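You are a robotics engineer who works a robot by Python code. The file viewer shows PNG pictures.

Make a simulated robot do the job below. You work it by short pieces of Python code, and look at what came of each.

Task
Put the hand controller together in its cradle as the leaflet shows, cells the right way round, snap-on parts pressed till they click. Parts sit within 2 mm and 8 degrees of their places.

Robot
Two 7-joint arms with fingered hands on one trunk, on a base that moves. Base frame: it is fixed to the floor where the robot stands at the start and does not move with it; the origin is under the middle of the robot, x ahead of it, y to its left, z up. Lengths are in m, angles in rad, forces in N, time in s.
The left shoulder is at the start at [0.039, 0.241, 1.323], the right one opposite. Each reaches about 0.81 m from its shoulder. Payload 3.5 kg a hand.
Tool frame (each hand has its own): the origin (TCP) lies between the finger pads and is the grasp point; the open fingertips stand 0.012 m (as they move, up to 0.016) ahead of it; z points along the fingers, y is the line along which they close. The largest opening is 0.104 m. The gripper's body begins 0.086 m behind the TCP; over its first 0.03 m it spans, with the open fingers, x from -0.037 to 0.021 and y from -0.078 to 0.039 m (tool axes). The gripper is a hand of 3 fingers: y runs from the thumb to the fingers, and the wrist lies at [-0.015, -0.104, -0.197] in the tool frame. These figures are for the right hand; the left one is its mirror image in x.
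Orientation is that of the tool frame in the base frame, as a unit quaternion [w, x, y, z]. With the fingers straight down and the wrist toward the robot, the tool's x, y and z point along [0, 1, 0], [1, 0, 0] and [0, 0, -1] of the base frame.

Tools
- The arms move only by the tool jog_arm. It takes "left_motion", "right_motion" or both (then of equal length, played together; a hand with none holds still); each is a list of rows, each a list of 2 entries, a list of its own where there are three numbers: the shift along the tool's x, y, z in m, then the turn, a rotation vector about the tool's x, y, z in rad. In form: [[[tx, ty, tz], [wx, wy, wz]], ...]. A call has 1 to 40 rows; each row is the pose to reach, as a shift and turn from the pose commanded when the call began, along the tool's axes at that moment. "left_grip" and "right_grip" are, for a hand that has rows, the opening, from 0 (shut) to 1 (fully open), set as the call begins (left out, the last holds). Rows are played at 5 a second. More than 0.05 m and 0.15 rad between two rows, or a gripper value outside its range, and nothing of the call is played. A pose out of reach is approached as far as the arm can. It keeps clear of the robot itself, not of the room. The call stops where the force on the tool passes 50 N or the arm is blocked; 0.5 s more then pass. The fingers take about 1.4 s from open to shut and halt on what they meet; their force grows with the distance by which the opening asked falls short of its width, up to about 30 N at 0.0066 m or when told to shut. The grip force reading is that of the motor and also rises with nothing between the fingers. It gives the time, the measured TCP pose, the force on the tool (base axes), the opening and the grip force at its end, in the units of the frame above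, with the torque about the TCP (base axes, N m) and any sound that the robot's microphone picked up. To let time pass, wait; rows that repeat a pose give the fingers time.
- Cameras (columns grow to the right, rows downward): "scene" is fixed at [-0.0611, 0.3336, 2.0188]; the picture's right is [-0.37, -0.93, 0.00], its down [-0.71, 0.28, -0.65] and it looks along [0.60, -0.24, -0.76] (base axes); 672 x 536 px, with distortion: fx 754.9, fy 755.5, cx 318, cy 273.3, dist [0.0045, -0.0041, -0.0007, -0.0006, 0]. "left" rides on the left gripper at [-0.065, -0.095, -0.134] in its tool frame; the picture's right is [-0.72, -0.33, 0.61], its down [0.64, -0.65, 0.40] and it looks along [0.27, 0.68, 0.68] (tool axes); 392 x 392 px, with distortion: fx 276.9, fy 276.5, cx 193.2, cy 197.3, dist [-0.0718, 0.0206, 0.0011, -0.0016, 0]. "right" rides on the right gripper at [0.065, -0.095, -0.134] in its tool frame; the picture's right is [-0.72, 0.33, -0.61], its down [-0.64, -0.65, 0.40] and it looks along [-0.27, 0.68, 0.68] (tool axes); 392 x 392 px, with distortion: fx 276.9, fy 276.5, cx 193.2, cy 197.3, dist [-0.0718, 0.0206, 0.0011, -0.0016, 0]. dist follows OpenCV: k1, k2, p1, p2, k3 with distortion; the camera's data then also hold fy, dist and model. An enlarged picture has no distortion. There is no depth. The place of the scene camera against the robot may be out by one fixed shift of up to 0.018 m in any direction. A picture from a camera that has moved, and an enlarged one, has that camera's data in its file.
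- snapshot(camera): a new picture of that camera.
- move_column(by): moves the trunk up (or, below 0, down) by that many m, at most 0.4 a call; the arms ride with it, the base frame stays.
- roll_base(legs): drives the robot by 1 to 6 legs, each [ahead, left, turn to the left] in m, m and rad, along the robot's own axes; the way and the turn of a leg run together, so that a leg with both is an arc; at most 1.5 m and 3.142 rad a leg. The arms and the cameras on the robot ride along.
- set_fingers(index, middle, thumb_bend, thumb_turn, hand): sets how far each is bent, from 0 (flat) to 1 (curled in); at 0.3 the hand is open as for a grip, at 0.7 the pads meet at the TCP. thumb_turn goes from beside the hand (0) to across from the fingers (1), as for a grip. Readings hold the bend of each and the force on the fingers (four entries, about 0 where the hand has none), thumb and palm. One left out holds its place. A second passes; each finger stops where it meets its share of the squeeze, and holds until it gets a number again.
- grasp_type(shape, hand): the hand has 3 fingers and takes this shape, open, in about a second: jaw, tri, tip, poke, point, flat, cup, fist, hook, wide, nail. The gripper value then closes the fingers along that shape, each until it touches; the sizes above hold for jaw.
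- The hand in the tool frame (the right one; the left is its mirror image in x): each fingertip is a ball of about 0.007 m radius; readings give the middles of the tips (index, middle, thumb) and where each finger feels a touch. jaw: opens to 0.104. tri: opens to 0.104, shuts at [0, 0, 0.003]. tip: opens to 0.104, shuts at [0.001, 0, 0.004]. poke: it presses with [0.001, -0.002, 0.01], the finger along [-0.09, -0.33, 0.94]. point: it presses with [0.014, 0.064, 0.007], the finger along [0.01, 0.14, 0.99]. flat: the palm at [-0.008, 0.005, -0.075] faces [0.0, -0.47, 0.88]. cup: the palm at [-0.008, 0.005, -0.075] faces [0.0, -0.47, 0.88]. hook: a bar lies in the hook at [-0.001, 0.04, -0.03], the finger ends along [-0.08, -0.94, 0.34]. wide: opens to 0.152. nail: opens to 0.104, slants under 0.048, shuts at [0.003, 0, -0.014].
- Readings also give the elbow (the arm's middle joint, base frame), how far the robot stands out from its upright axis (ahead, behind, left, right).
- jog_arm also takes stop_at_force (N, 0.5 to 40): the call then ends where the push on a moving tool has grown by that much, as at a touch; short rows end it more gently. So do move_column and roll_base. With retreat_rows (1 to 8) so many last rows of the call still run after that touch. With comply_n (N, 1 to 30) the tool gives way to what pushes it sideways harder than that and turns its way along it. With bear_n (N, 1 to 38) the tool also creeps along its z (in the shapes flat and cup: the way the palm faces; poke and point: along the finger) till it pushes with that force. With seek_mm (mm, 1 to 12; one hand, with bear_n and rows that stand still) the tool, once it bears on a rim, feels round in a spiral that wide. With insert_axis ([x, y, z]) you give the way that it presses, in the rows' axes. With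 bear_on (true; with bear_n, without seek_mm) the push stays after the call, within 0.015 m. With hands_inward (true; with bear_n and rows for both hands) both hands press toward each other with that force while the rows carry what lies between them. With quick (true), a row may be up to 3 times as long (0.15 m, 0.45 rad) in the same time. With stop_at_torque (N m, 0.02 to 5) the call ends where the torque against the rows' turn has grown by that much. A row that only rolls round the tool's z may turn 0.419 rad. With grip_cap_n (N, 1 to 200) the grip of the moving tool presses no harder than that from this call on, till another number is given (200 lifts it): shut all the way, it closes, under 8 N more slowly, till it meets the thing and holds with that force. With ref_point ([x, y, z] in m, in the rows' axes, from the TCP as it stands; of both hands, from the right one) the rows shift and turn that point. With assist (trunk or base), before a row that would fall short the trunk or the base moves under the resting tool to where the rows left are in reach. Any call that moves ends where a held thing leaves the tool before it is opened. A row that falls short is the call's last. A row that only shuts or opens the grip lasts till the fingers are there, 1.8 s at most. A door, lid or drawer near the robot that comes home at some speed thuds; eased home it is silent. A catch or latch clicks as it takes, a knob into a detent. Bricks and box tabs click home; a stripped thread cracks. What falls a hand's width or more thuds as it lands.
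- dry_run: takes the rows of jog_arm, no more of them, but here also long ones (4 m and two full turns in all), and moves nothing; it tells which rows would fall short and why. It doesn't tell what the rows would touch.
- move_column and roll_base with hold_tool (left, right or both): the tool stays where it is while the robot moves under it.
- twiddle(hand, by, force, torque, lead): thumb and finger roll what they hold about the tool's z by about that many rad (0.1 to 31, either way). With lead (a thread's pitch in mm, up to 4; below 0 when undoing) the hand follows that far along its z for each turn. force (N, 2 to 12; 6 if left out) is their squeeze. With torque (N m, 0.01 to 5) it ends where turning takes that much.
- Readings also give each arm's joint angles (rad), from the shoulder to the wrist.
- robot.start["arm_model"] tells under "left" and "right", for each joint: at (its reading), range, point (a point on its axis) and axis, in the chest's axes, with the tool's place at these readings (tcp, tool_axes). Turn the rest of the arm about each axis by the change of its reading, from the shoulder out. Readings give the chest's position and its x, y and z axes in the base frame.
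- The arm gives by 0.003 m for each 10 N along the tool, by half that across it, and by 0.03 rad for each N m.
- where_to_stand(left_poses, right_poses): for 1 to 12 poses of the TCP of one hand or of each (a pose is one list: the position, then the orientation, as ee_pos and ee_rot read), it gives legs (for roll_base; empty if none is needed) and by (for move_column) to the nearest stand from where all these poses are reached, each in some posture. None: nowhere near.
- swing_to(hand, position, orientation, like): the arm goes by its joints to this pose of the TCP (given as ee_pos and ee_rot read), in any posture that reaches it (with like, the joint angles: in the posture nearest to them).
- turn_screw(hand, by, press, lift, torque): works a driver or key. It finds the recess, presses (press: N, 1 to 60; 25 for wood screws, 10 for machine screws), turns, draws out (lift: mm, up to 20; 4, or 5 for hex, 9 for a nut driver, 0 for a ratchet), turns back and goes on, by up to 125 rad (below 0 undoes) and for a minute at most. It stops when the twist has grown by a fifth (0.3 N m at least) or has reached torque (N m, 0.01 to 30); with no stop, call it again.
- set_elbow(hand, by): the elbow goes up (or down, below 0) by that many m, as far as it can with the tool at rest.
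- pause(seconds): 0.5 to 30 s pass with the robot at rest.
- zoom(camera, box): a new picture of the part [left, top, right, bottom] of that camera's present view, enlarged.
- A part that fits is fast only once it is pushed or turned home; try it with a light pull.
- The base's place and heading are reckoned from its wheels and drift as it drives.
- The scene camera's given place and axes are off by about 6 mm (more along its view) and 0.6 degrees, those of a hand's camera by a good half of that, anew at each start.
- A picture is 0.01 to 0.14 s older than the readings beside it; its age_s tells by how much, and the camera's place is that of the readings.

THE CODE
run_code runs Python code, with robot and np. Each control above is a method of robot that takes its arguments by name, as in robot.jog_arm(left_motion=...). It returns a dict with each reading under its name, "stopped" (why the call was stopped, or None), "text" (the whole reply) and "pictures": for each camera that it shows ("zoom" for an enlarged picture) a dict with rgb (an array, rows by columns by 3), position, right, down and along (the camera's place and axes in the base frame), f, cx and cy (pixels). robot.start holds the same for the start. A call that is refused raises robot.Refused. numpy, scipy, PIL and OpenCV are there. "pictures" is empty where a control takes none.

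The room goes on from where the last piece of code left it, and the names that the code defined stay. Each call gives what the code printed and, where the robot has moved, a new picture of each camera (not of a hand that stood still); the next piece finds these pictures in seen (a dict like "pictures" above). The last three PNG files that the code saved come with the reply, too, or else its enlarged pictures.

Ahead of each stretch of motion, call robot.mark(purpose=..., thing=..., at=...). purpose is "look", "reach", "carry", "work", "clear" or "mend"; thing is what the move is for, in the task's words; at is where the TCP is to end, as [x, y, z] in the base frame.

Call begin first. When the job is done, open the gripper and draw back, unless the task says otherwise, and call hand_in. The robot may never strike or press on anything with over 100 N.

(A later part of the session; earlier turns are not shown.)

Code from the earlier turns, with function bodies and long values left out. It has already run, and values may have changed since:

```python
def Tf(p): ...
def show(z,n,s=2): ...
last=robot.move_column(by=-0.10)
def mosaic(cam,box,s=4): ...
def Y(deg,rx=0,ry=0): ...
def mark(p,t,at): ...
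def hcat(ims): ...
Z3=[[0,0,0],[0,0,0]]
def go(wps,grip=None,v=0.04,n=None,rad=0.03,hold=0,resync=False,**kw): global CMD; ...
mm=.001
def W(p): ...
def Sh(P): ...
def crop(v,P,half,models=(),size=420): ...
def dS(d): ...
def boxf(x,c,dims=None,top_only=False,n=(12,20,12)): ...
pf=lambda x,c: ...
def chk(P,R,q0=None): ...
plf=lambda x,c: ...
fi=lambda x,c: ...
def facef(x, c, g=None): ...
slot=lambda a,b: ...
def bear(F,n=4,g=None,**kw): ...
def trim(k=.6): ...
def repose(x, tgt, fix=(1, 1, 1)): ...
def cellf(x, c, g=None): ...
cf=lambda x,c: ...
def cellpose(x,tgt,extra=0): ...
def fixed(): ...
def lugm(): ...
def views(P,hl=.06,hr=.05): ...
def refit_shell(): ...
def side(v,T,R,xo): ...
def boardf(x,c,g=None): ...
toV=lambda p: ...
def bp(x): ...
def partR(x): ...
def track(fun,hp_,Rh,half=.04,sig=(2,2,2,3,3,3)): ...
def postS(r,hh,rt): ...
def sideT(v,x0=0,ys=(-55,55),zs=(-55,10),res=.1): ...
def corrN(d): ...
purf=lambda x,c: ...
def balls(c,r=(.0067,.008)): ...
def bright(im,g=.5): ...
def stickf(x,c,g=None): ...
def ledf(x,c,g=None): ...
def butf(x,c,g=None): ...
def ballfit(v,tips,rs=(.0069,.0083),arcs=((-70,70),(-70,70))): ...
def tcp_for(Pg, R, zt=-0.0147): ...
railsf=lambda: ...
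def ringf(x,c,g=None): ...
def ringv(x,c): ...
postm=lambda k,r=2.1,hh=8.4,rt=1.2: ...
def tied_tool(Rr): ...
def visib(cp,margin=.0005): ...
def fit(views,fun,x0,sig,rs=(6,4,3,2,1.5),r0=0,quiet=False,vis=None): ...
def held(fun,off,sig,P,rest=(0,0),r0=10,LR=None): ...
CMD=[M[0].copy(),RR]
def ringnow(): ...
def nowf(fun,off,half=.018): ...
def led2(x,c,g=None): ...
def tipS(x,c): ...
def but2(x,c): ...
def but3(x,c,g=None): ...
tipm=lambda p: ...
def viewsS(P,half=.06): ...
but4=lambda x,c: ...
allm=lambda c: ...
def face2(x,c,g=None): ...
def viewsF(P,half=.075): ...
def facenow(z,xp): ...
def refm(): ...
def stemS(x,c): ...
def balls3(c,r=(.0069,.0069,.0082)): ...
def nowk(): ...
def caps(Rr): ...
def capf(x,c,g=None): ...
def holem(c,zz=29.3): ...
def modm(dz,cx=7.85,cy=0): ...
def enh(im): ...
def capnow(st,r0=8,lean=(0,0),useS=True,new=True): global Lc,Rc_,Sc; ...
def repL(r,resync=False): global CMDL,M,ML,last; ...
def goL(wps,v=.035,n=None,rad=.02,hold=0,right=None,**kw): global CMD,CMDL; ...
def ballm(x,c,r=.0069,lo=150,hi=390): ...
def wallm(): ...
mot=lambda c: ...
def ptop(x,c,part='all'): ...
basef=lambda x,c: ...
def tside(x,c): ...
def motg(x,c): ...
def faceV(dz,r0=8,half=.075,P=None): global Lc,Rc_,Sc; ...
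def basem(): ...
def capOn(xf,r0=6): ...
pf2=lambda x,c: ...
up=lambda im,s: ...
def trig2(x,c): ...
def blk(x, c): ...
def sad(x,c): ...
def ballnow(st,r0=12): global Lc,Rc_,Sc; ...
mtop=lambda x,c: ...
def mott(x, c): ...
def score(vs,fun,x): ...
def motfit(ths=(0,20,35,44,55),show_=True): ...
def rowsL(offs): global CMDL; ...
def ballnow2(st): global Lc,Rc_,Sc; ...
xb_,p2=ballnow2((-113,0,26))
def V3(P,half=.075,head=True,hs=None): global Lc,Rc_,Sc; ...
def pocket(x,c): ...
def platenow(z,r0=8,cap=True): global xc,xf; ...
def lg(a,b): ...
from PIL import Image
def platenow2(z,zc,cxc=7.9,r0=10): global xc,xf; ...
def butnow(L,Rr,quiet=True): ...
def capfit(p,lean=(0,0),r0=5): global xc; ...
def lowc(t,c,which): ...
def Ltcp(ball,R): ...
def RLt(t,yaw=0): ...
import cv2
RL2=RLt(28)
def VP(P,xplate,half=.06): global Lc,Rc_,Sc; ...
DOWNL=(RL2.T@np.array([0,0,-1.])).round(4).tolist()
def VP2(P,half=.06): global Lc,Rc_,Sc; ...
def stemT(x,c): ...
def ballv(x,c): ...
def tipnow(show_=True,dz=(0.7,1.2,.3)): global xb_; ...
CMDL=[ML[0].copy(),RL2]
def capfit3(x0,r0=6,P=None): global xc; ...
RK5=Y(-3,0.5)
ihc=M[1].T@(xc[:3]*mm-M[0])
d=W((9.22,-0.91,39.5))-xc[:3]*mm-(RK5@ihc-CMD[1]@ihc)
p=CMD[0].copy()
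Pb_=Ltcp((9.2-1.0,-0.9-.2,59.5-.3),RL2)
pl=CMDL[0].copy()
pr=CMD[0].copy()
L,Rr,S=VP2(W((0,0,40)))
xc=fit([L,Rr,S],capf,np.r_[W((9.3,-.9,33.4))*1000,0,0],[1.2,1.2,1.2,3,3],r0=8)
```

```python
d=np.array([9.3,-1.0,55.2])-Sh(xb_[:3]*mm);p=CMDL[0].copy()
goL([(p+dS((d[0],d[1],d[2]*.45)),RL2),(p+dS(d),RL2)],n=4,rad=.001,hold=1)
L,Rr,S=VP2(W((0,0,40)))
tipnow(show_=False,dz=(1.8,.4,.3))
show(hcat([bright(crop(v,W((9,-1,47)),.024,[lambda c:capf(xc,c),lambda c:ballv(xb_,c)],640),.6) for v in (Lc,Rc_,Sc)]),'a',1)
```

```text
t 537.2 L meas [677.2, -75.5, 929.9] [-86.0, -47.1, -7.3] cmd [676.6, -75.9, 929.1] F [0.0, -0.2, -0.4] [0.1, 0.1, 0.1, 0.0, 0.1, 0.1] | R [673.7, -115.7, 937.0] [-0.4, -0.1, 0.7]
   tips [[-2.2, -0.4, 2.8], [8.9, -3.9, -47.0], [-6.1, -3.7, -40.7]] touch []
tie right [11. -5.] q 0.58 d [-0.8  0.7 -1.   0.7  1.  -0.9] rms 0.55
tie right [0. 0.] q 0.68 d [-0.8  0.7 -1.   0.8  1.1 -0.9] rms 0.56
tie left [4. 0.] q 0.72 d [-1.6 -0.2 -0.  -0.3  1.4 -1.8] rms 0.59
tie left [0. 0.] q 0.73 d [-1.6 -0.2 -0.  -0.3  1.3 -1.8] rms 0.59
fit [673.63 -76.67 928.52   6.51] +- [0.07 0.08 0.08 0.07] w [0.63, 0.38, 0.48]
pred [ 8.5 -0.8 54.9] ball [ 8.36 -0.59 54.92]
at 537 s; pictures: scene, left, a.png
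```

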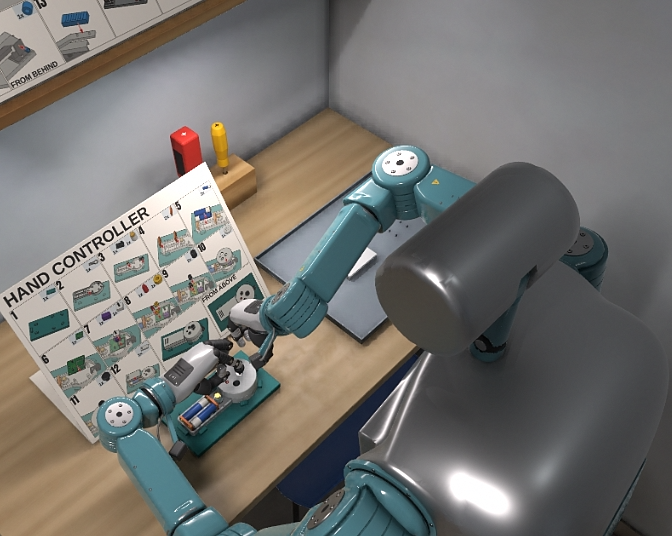

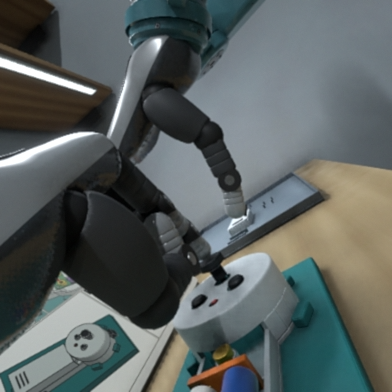

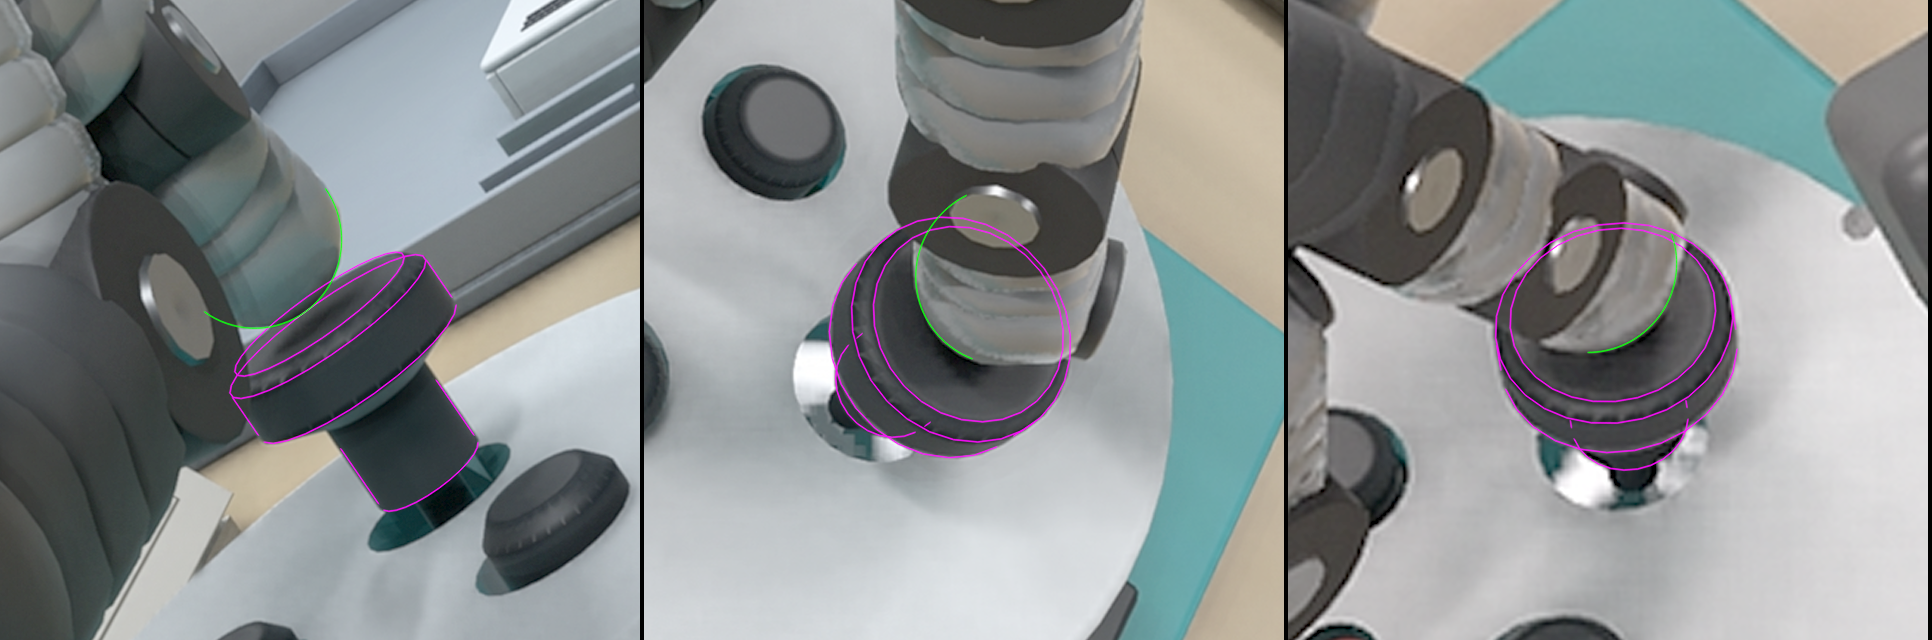

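```python
mark('work','thumb cap',ML[0]+[0,0,-.004])
r=repL(robot.jog_arm(left_motion=[Z3]*7,bear_n=5,insert_axis=DOWNL));CMDL[0]=ML[0].copy()
print(np.round(Tf(last['left_wrist_force']),1))
L,Rr,S=VP2(W((0,0,40)))
xc2=fit([L,Rr,S],capf,np.r_[W((9.4,-1.0,32.2))*1000,0,0],[1.2,1.2,1.2,3,3],r0=8);print('cap',Sh(xc2[:3]*mm).round(2))
show(hcat([bright(crop(v,W((9,-1,44)),.024,[lambda c:capf(xc2,c)],640),.6) for v in (Lc,Rc_,Sc)]),'a',1)
```

```text
t 539.1 L meas [677.3, -75.2, 925.0] [-86.1, -47.3, -7.2] cmd [676.6, -75.9, 929.1] F [-0.1, 0.6, 3.6] [4.9, 0.0, 0.0, 0.1, 0.0, 0.0] | R [673.5, -115.7, 937.2] [0.2, 0.5, 0.4]
   tips [[-2.5, 1.5, 3.6], [8.9, -3.9, -47.0], [-6.1, -3.7, -40.7]] touch [[-1.1, -1.5, 7.4], None, None]
[0.5 0.8 5. ]
tie right [12. -5.] q 0.58 d [-0.9  0.7 -1.   0.8  1.1 -0.7] rms 0.55
tie right [0. 0.] q 0.68 d [-0.9  0.7 -1.   0.7  1.  -0.7] rms 0.56
tie left [9. 0.] q 0.63 d [-1.4 -0.7  0.1 -0.3  0.8 -1.8] rms 0.57
tie left [0. 0.] q 0.68 d [-1.4 -0.7  0.1 -0.3  0.8 -1.7] rms 0.59
fit [673.28 -77.8  906.09   0.61  -0.26] +- [0.06 0.08 0.04 0.26 0.31] w [0.29, 0.4, 0.41]
cap [ 9.48 -0.95 32.49]
at 539 s; pictures: scene, left, a.png
```

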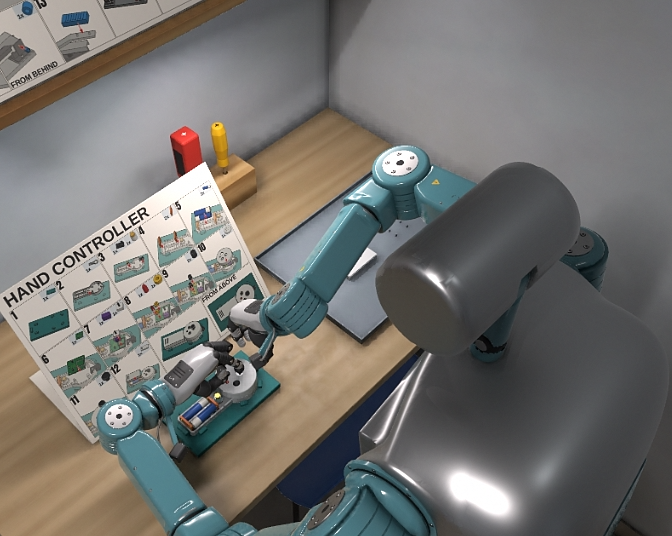

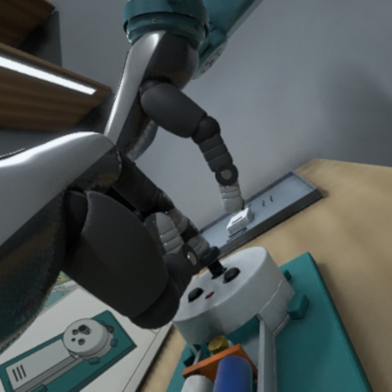

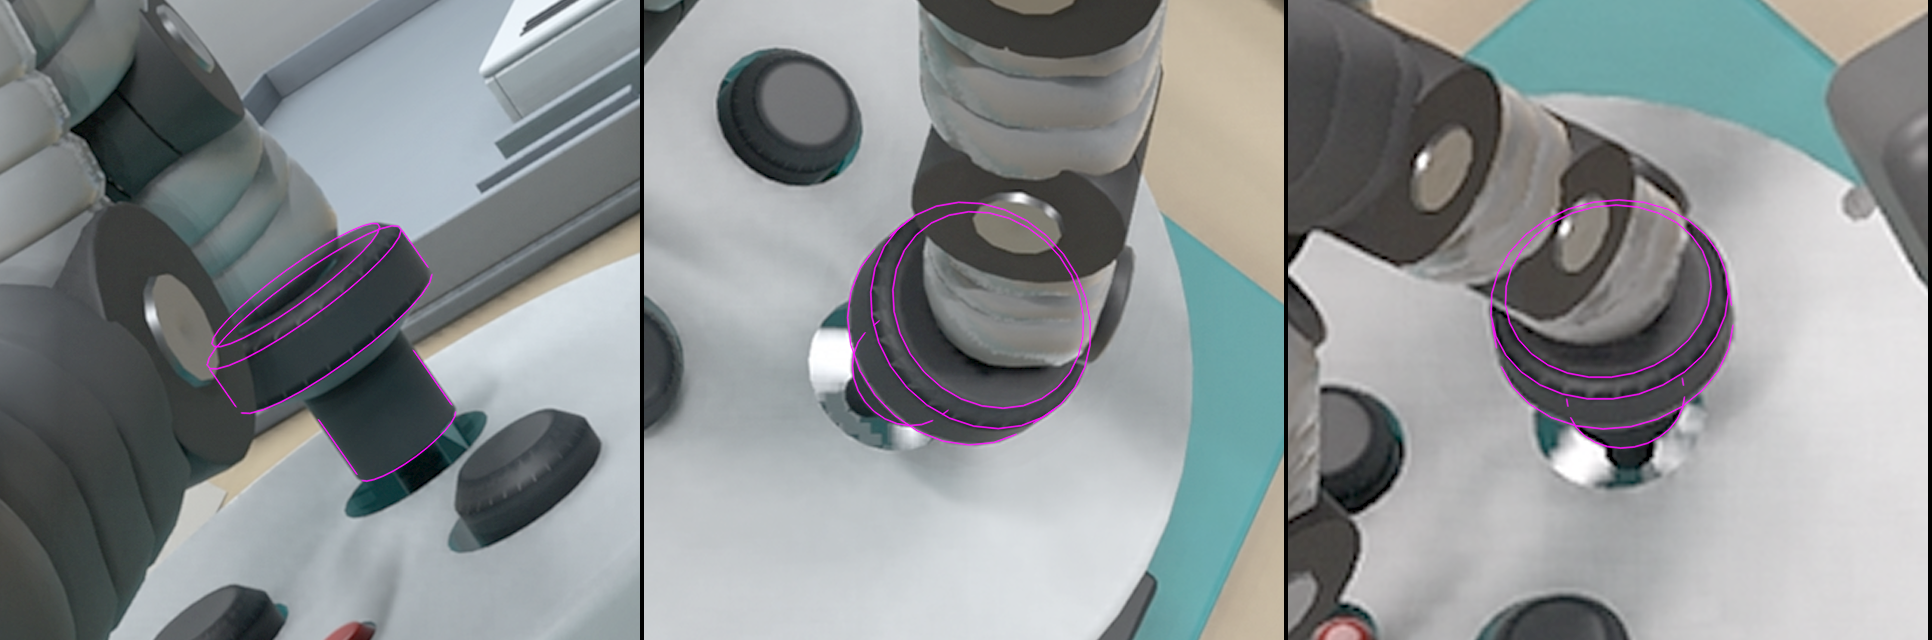

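```python
r=repL(robot.jog_arm(left_motion=[Z3]*6,bear_n=7.5,insert_axis=DOWNL));CMDL[0]=ML[0].copy()
print(np.round(Tf(last['left_wrist_force']),1))
L,Rr,S=VP2(W((0,0,40)))
xc2=fit([L,Rr,S],capf,np.r_[W((9.4,-1.0,32.0))*1000,0,0],[1.2,1.2,1.2,3,3],r0=8);print('cap',Sh(xc2[:3]*mm).round(2))
show(hcat([bright(crop(v,W((9,-1,44)),.024,[lambda c:capf(xc2,c)],640),.6) for v in (Lc,Rc_,Sc)]),'a',1)
```

```text
t 540.8 L meas [677.6, -75.9, 925.8] [-86.2, -47.4, -7.2] cmd [677.3, -75.2, 925.0] F [-0.1, 0.4, 6.8] [7.9, 0.0, 0.1, 0.1, 0.0, 0.1] | R [673.4, -115.8, 937.2] [0.5, 0.1, 0.5]
   tips [[-1.6, 1.6, 2.8], [8.9, -3.9, -47.0], [-6.1, -3.7, -40.7]] touch [[-2.0, -2.8, 5.8], None, None]
[ 0.3 -0.1  8.5]
tie right [11. -4.] q 0.59 d [-0.8  0.7 -0.9  0.7  0.9 -0.8] rms 0.54
tie right [0. 1.] q 0.68 d [-0.8  0.7 -0.9  0.7  0.9 -0.8] rms 0.53
tie left [ 5. -1.] q 0.68 d [-2.1 -0.4 -0.2 -0.2  1.  -2. ] rms 0.58
tie left [0. 0.] q 0.70 d [-2.1 -0.4 -0.2 -0.3  1.  -2.1] rms 0.58
fit [673.24 -77.6  905.96   0.5    0.26] +- [0.06 0.08 0.04 0.29 0.35] w [0.27, 0.33, 0.33]
cap [ 9.29 -0.99 32.36]
at 541 s; pictures: scene, a.png
```

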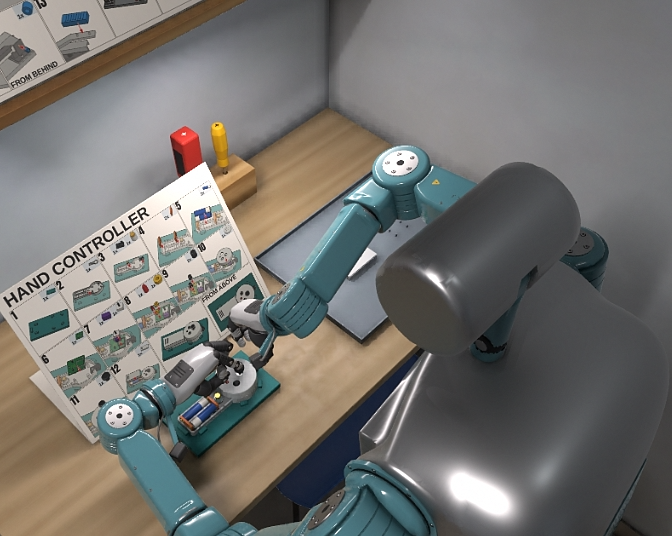

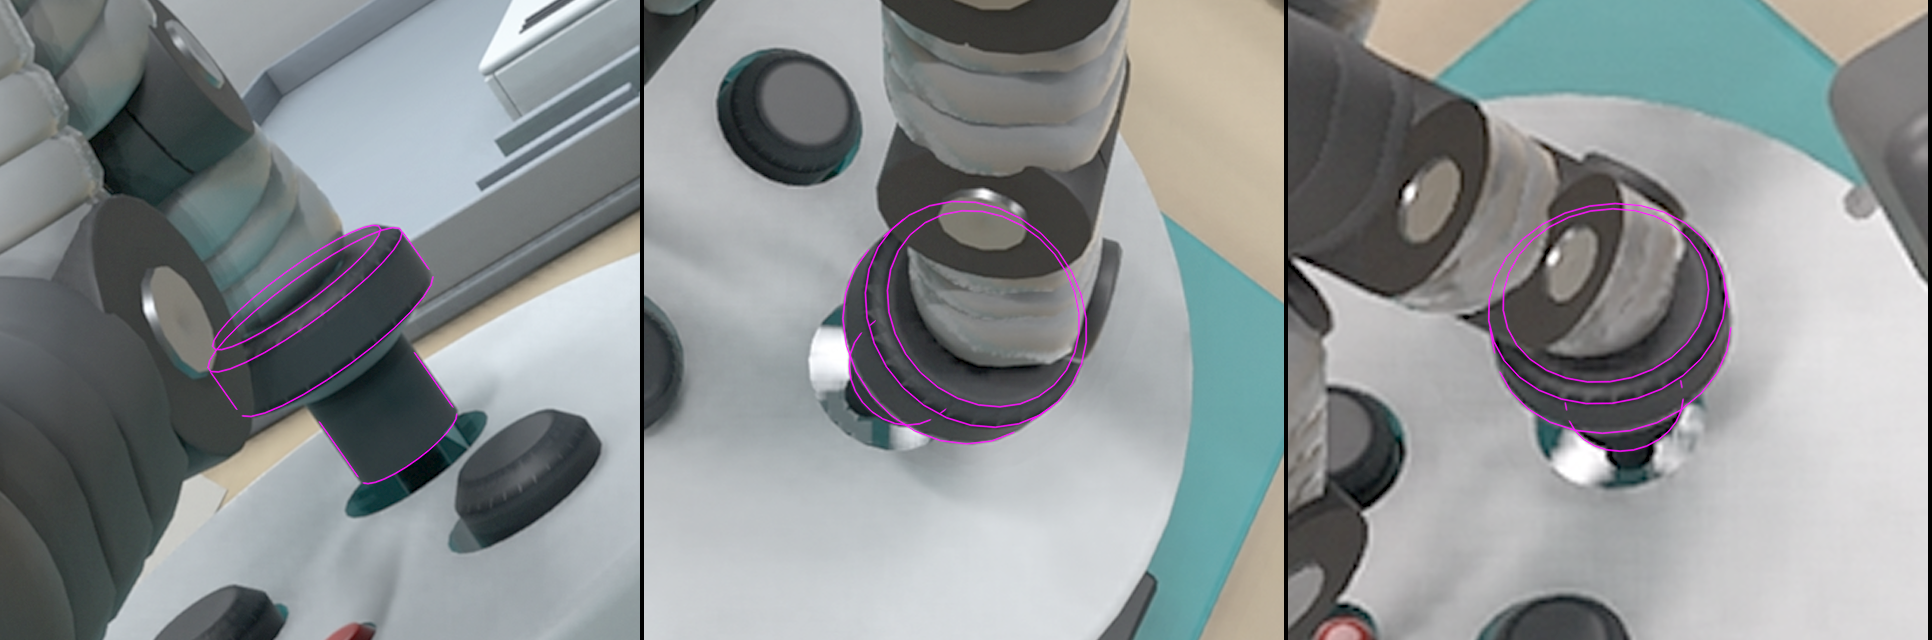

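```python
p=CMDL[0].copy();mark('clear','thumb cap',p+dS((0,0,5)))
goL([(p+dS((0,0,8)),RL2)],n=6,hold=2);CMDL=[ML[0].copy(),RL2]
L,Rr,S=VP2(W((0,0,40)))
xc2=fit([L,Rr,S],capf,np.r_[W((9.4,-1.0,32.6))*1000,0,0],[1.2,1.2,1.2,3,3],r0=8);print('cap',Sh(xc2[:3]*mm).round(2))
tipnow(show_=False,dz=(1.8,.4,.3))
show(hcat([bright(crop(v,W((9,-1,44)),.024,[lambda c:capf(xc2,c),lambda c:ballv(xb_,c)],640),.6) for v in (Lc,Rc_,Sc)]),'a',1)
```

```text
t 542.8 L meas [677.0, -75.4, 929.8] [-86.0, -47.1, -7.3] cmd [677.6, -75.9, 933.8] F [0.3, 0.1, -0.0] [0.0, 0.0, 0.1, 0.1, 0.0, 0.0] | R [673.7, -115.7, 937.1] [-0.4, -0.1, 0.0]
   tips [[-2.9, -1.3, 2.9], [8.9, -3.9, -47.0], [-6.1, -3.7, -40.7]] touch []
tie right [11. -4.] q 0.61 d [-0.7  0.7 -1.   1.   1.  -0.9] rms 0.54
tie right [0. 0.] q 0.70 d [-0.7  0.7 -1.   0.9  1.  -0.8] rms 0.54
tie left [ 7. -4.] q 0.71 d [-1.2  0.4 -1.   1.5  0.8 -1.7] rms 0.56
tie left [0. 0.] q 0.74 d [-1.2  0.4 -0.9  1.6  0.8 -1.8] rms 0.56
fit [673.17 -76.49 906.36  -0.12  -0.01] +- [0.06 0.08 0.04 0.26 0.32] w [0.35, 0.4, 0.27]
cap [ 8.18 -1.06 32.76]
fit [673.28 -75.76 928.15   6.56] +- [0.06 0.08 0.09 0.07] w [0.51, 0.38, 0.53]
pred [ 7.9 -1.8 54.2] ball [ 7.44 -0.93 54.55]
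at 543 s; pictures: scene, left, a.png
```

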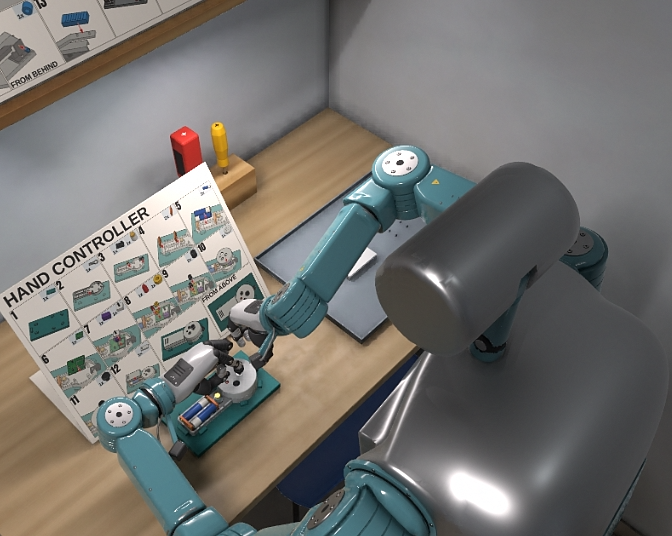

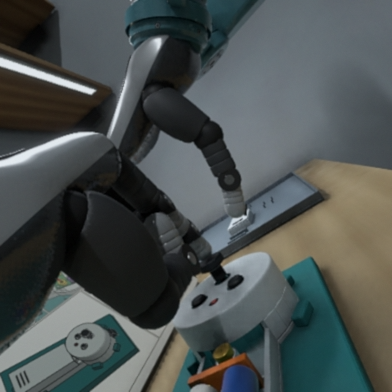

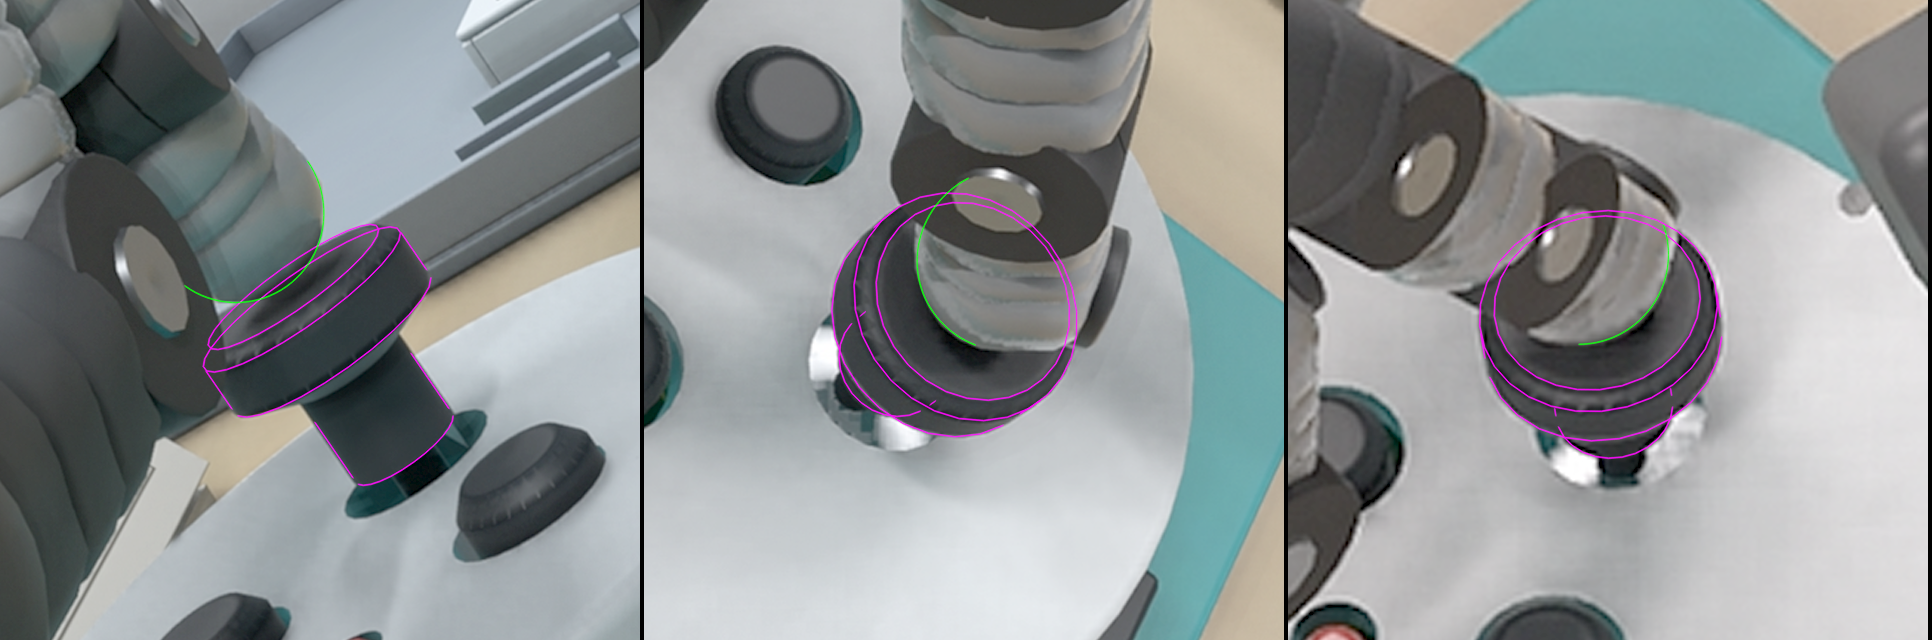

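```python
lf=np.array(Image.open('leaf.png').convert('RGB'));print(lf.shape)
x0_,y0_,w_,h_=1300,1310,320,290
c1=cv2.resize(lf[y0_:y0_+h_,x0_:x0_+w_],None,fx=4,fy=4,interpolation=cv2.INTER_CUBIC)
Image.fromarray(c1).save('b.png')
v=mosaic('right',[190,100,310,220],6);Image.fromarray(np.array(v['rgb'])).save('c.png')
```

```text
(1750, 2400, 3)
at 543 s; pictures: b.png, c.png
```

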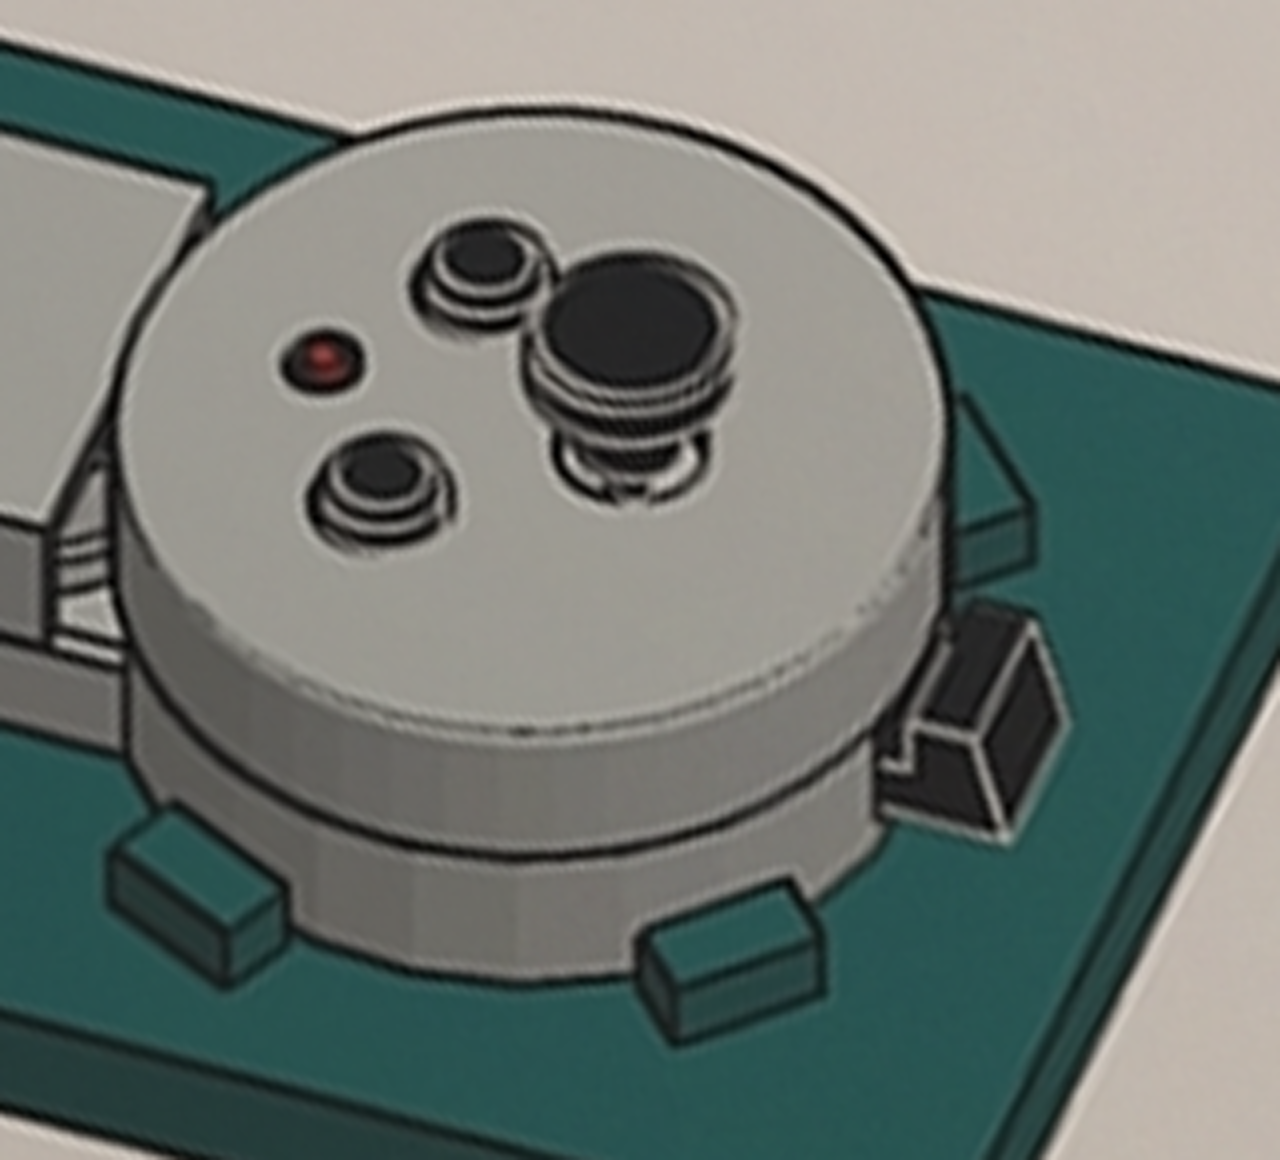

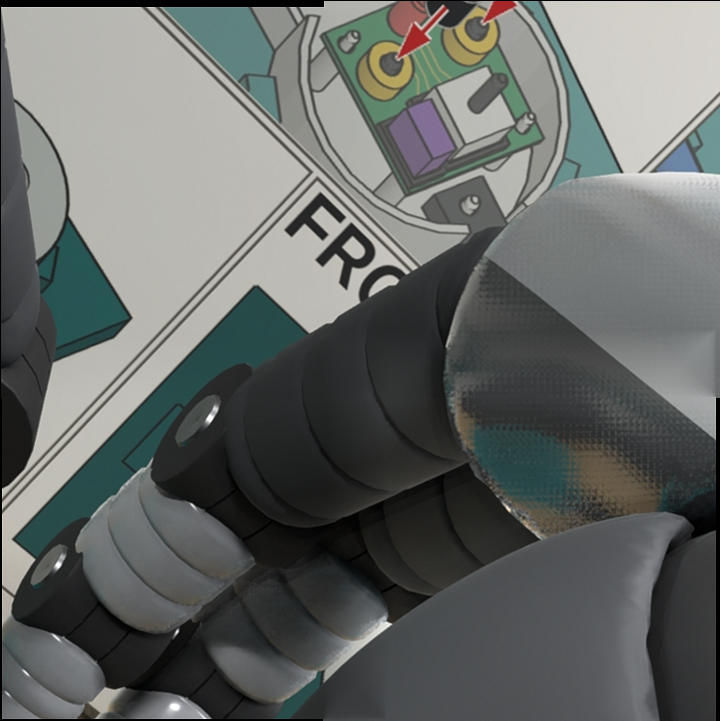

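```python
xc=xc2.copy();capb=xc[:3]*mm
RK6=Y(-3,-0.9)
Pr=capb-RK6@(np.array([-2.2,-0.8,15.0])*mm);dR=Pr-M[0]
mark('mend','thumb cap (lift it clear and press it home again)',Pr)
pl=CMDL[0].copy();pr=CMD[0].copy()
goL([(pl+dS((-2,0,6)),RL2),(pl+dS((-38,11,3)),RL2)],n=8,rad=.005,hold=1,right=[(pr+dS((-4,0,-2)),RK5),(pr+dR+dS((10,0,1)),RK6),(pr+dR,RK6)])
CMDL=[ML[0].copy(),RL2]
L,Rr,S=VP2(W((0,0,40)))
capfit3(xc,r0=6)
```

```text
t 544.9 L meas [688.8, -37.7, 932.7] [-86.0, -47.1, -7.3] cmd [687.8, -37.4, 932.8] F [-0.5, 0.4, 0.3] [0.0, 0.0, 0.0, 0.1, 0.1, 0.0] | R [674.8, -73.5, 921.5] [-1.0, 0.5, -0.8]
   tips [[-2.6, -0.4, 3.4], [8.9, -3.9, -47.0], [-6.1, -3.7, -40.7]] touch []
tie right [  4. -10.] q 0.65 d [-0.7 -0.3 -0.9  0.1  0.8 -1.1] rms 0.54
tie right [0. 1.] q 0.71 d [-0.8 -0.3 -0.9  0.1  0.7 -1. ] rms 0.54
tie left [-3. -1.] q 0.78 d [-1.9  0.3 -0.2  1.4  0.4 -2. ] rms 0.57
tie left [0. 0.] q 0.78 d [-1.9  0.3 -0.2  1.4  0.4 -2. ] rms 0.57
fit [673.18 -76.52 906.25   0.18  -0.2 ] +- [0.05 0.07 0.04 0.24 0.29] w [0.46, 0.51]
cap [ 8.2  -1.05 32.65] in hand [-3.1 -1.7 15.2]
at 545 s; pictures: scene, right, left, a.png
```

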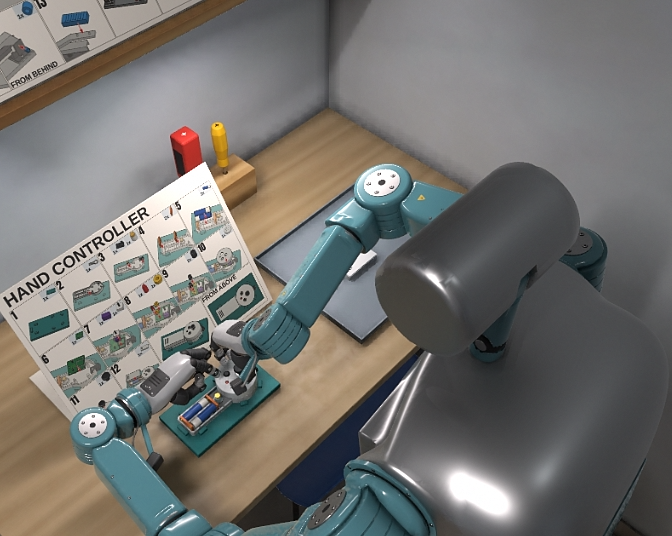

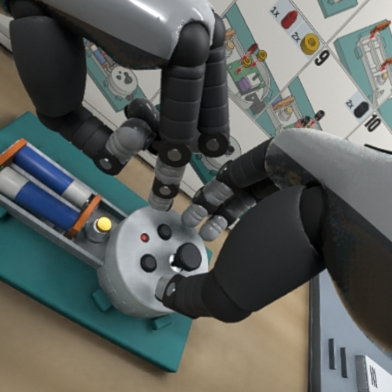

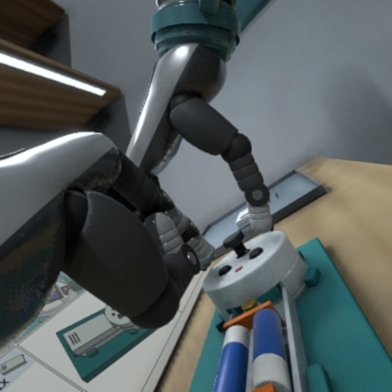

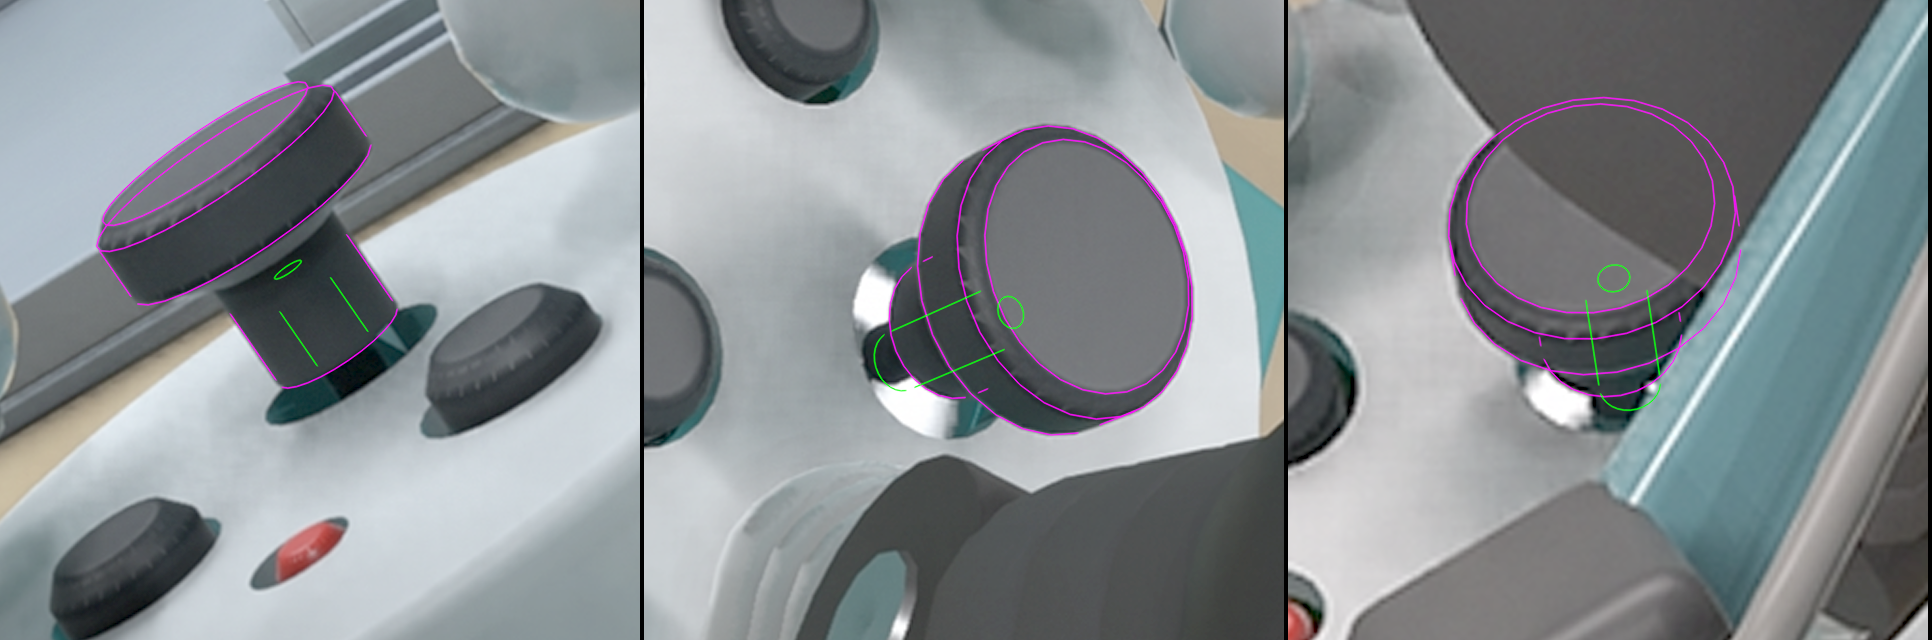

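```python
go([(CMD[0]+[-.0010,-.0010,-.0001],RK6)],grip=.2,n=2,hold=1)
L,Rr,S=VP2(W((0,0,40)));capfit3(xc,r0=4)
```

```text
t 546.5 meas [673.9, -74.5, 921.7] [-3.0, -1.0, -0.0] cmd [673.3, -74.8, 922.1] F [0.7, 0.3, -0.4] open 0.0218 grip 0.1 [0.0, 0.1, 0.1, 0.0, 0.0, 0.1]
   tips [[6.6, 17.9, 4.2], [-11.3, 17.3, 4.0], [-0.4, -17.4, 3.4]] touch [] q [1.52, 0.1, -1.75, 1.77, 0.73, -1.61, 1.88]
tie right [ 7. -8.] q 0.58 d [-0.2 -0.5 -1.1 -0.2  0.5 -1. ] rms 0.58
tie right [0. 0.] q 0.64 d [-0.2 -0.5 -1.1 -0.2  0.5 -1. ] rms 0.59
tie left [-3. -1.] q 0.75 d [-1.9  0.4 -0.2  0.9  1.2 -2.2] rms 0.56
tie left [0. 0.] q 0.75 d [-1.9  0.5 -0.1  1.   1.1 -2.2] rms 0.57
fit [673.18 -76.5  906.24  -0.11  -0.31] +- [0.06 0.09 0.04 0.3  0.31] w [0.4, 0.25]
cap [ 8.18 -1.05 32.64] in hand [-2.1 -0.8 15.5]
at 547 s; pictures: scene, right, a.png
```

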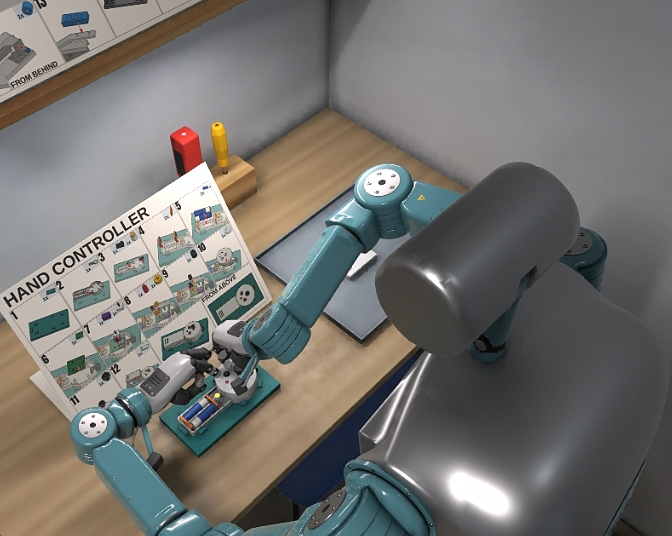

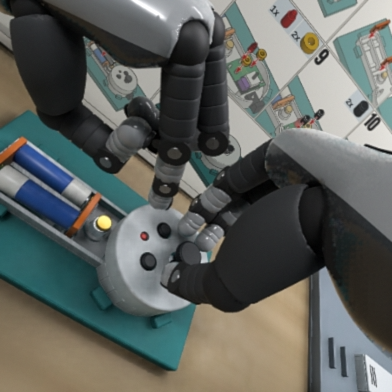

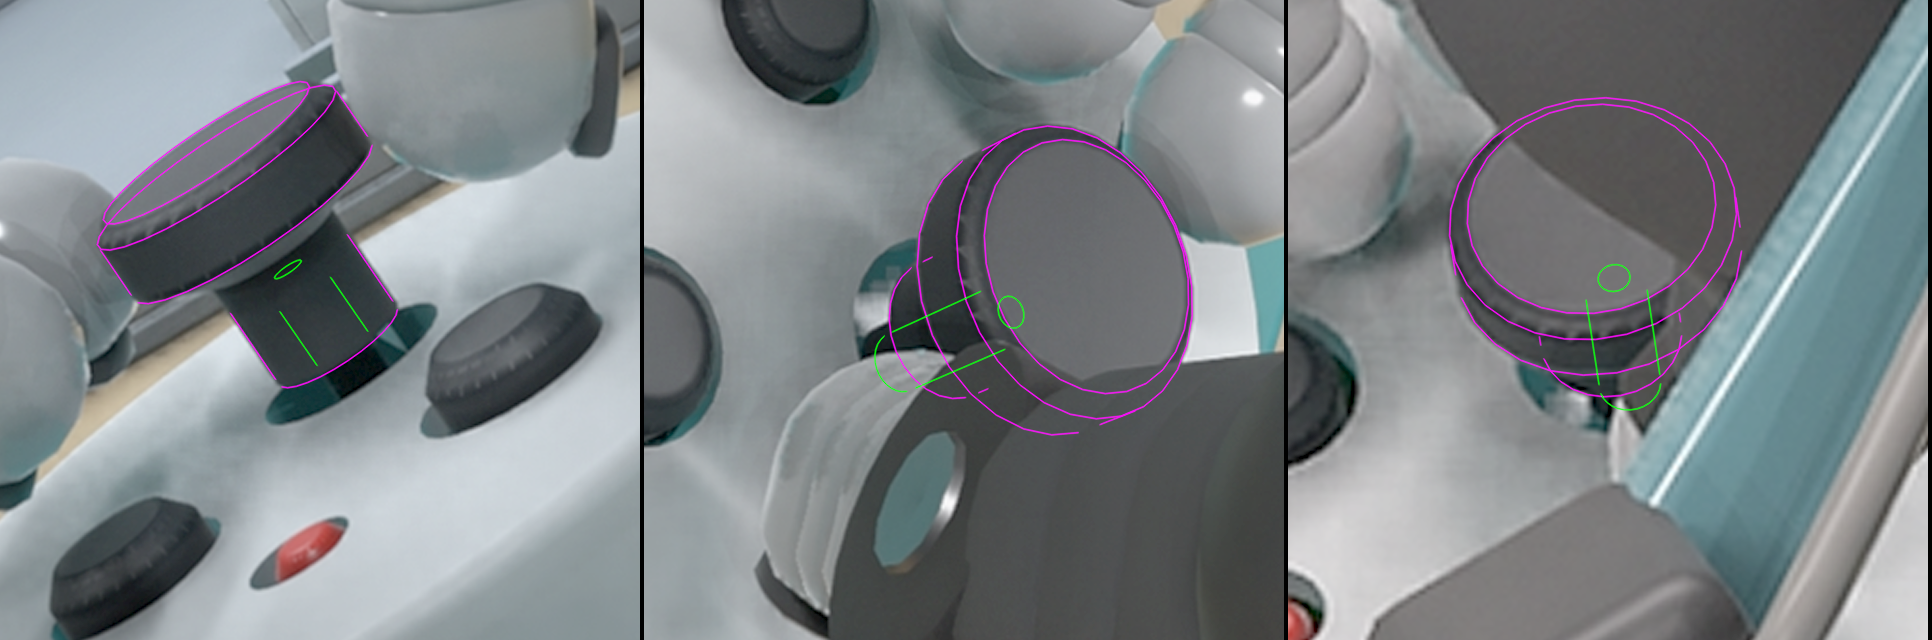

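```python
go([(CMD[0]+[-.0003,0,-.0003],RK6)],grip=0,n=2,hold=3,grip_cap_n=4)
L,Rr,S=VP2(W((0,0,40)));capfit3(xc,r0=7);butnow(Lc,Rc_)
```

```text
t 548.1 meas [673.2, -75.5, 921.4] [-3.0, -1.0, -0.0] cmd [673.0, -74.8, 921.8] F [0.6, -0.1, 0.5] open 0.0104 grip 3.0 [1.4, 1.8, 0.1, 0.1, 2.9, 0.0]
   tips [[5.9, 10.9, 3.5], [-11.7, 12.0, 4.2], [0.2, -13.7, 2.8]] touch [[2.7, 5.8, 4.4], [-8.4, 6.8, 3.5], [-1.5, -7.7, 3.0]] q [1.52, 0.11, -1.75, 1.78, 0.73, -1.61, 1.88]
tie right [ 8. -6.] q 0.58 d [-0.   1.1 -0.3  0.7  0.3 -0.9] rms 0.57
tie right [0. 0.] q 0.62 d [-0.   1.1 -0.4  0.8  0.3 -0.9] rms 0.57
tie left [-2. -2.] q 0.73 d [-1.9  0.4 -0.2  0.7  0.7 -2.1] rms 0.56
tie left [0. 0.] q 0.74 d [-1.9  0.4 -0.2  0.8  0.7 -2.1] rms 0.56
fit [672.71 -76.96 906.48  -1.48  -1.47] +- [0.07 0.12 0.05 0.49 0.39] w [0.24, 0.16]
cap [ 8.64 -1.52 32.88] in hand [-1.5 -0.7 14.9]
buttons [[-10.2, -13.95, 22.07], [-9.34, 12.18, 22.28]] socket [ 8.23 -0.88 22.18]
at 548 s; pictures: scene, right, a.png
```

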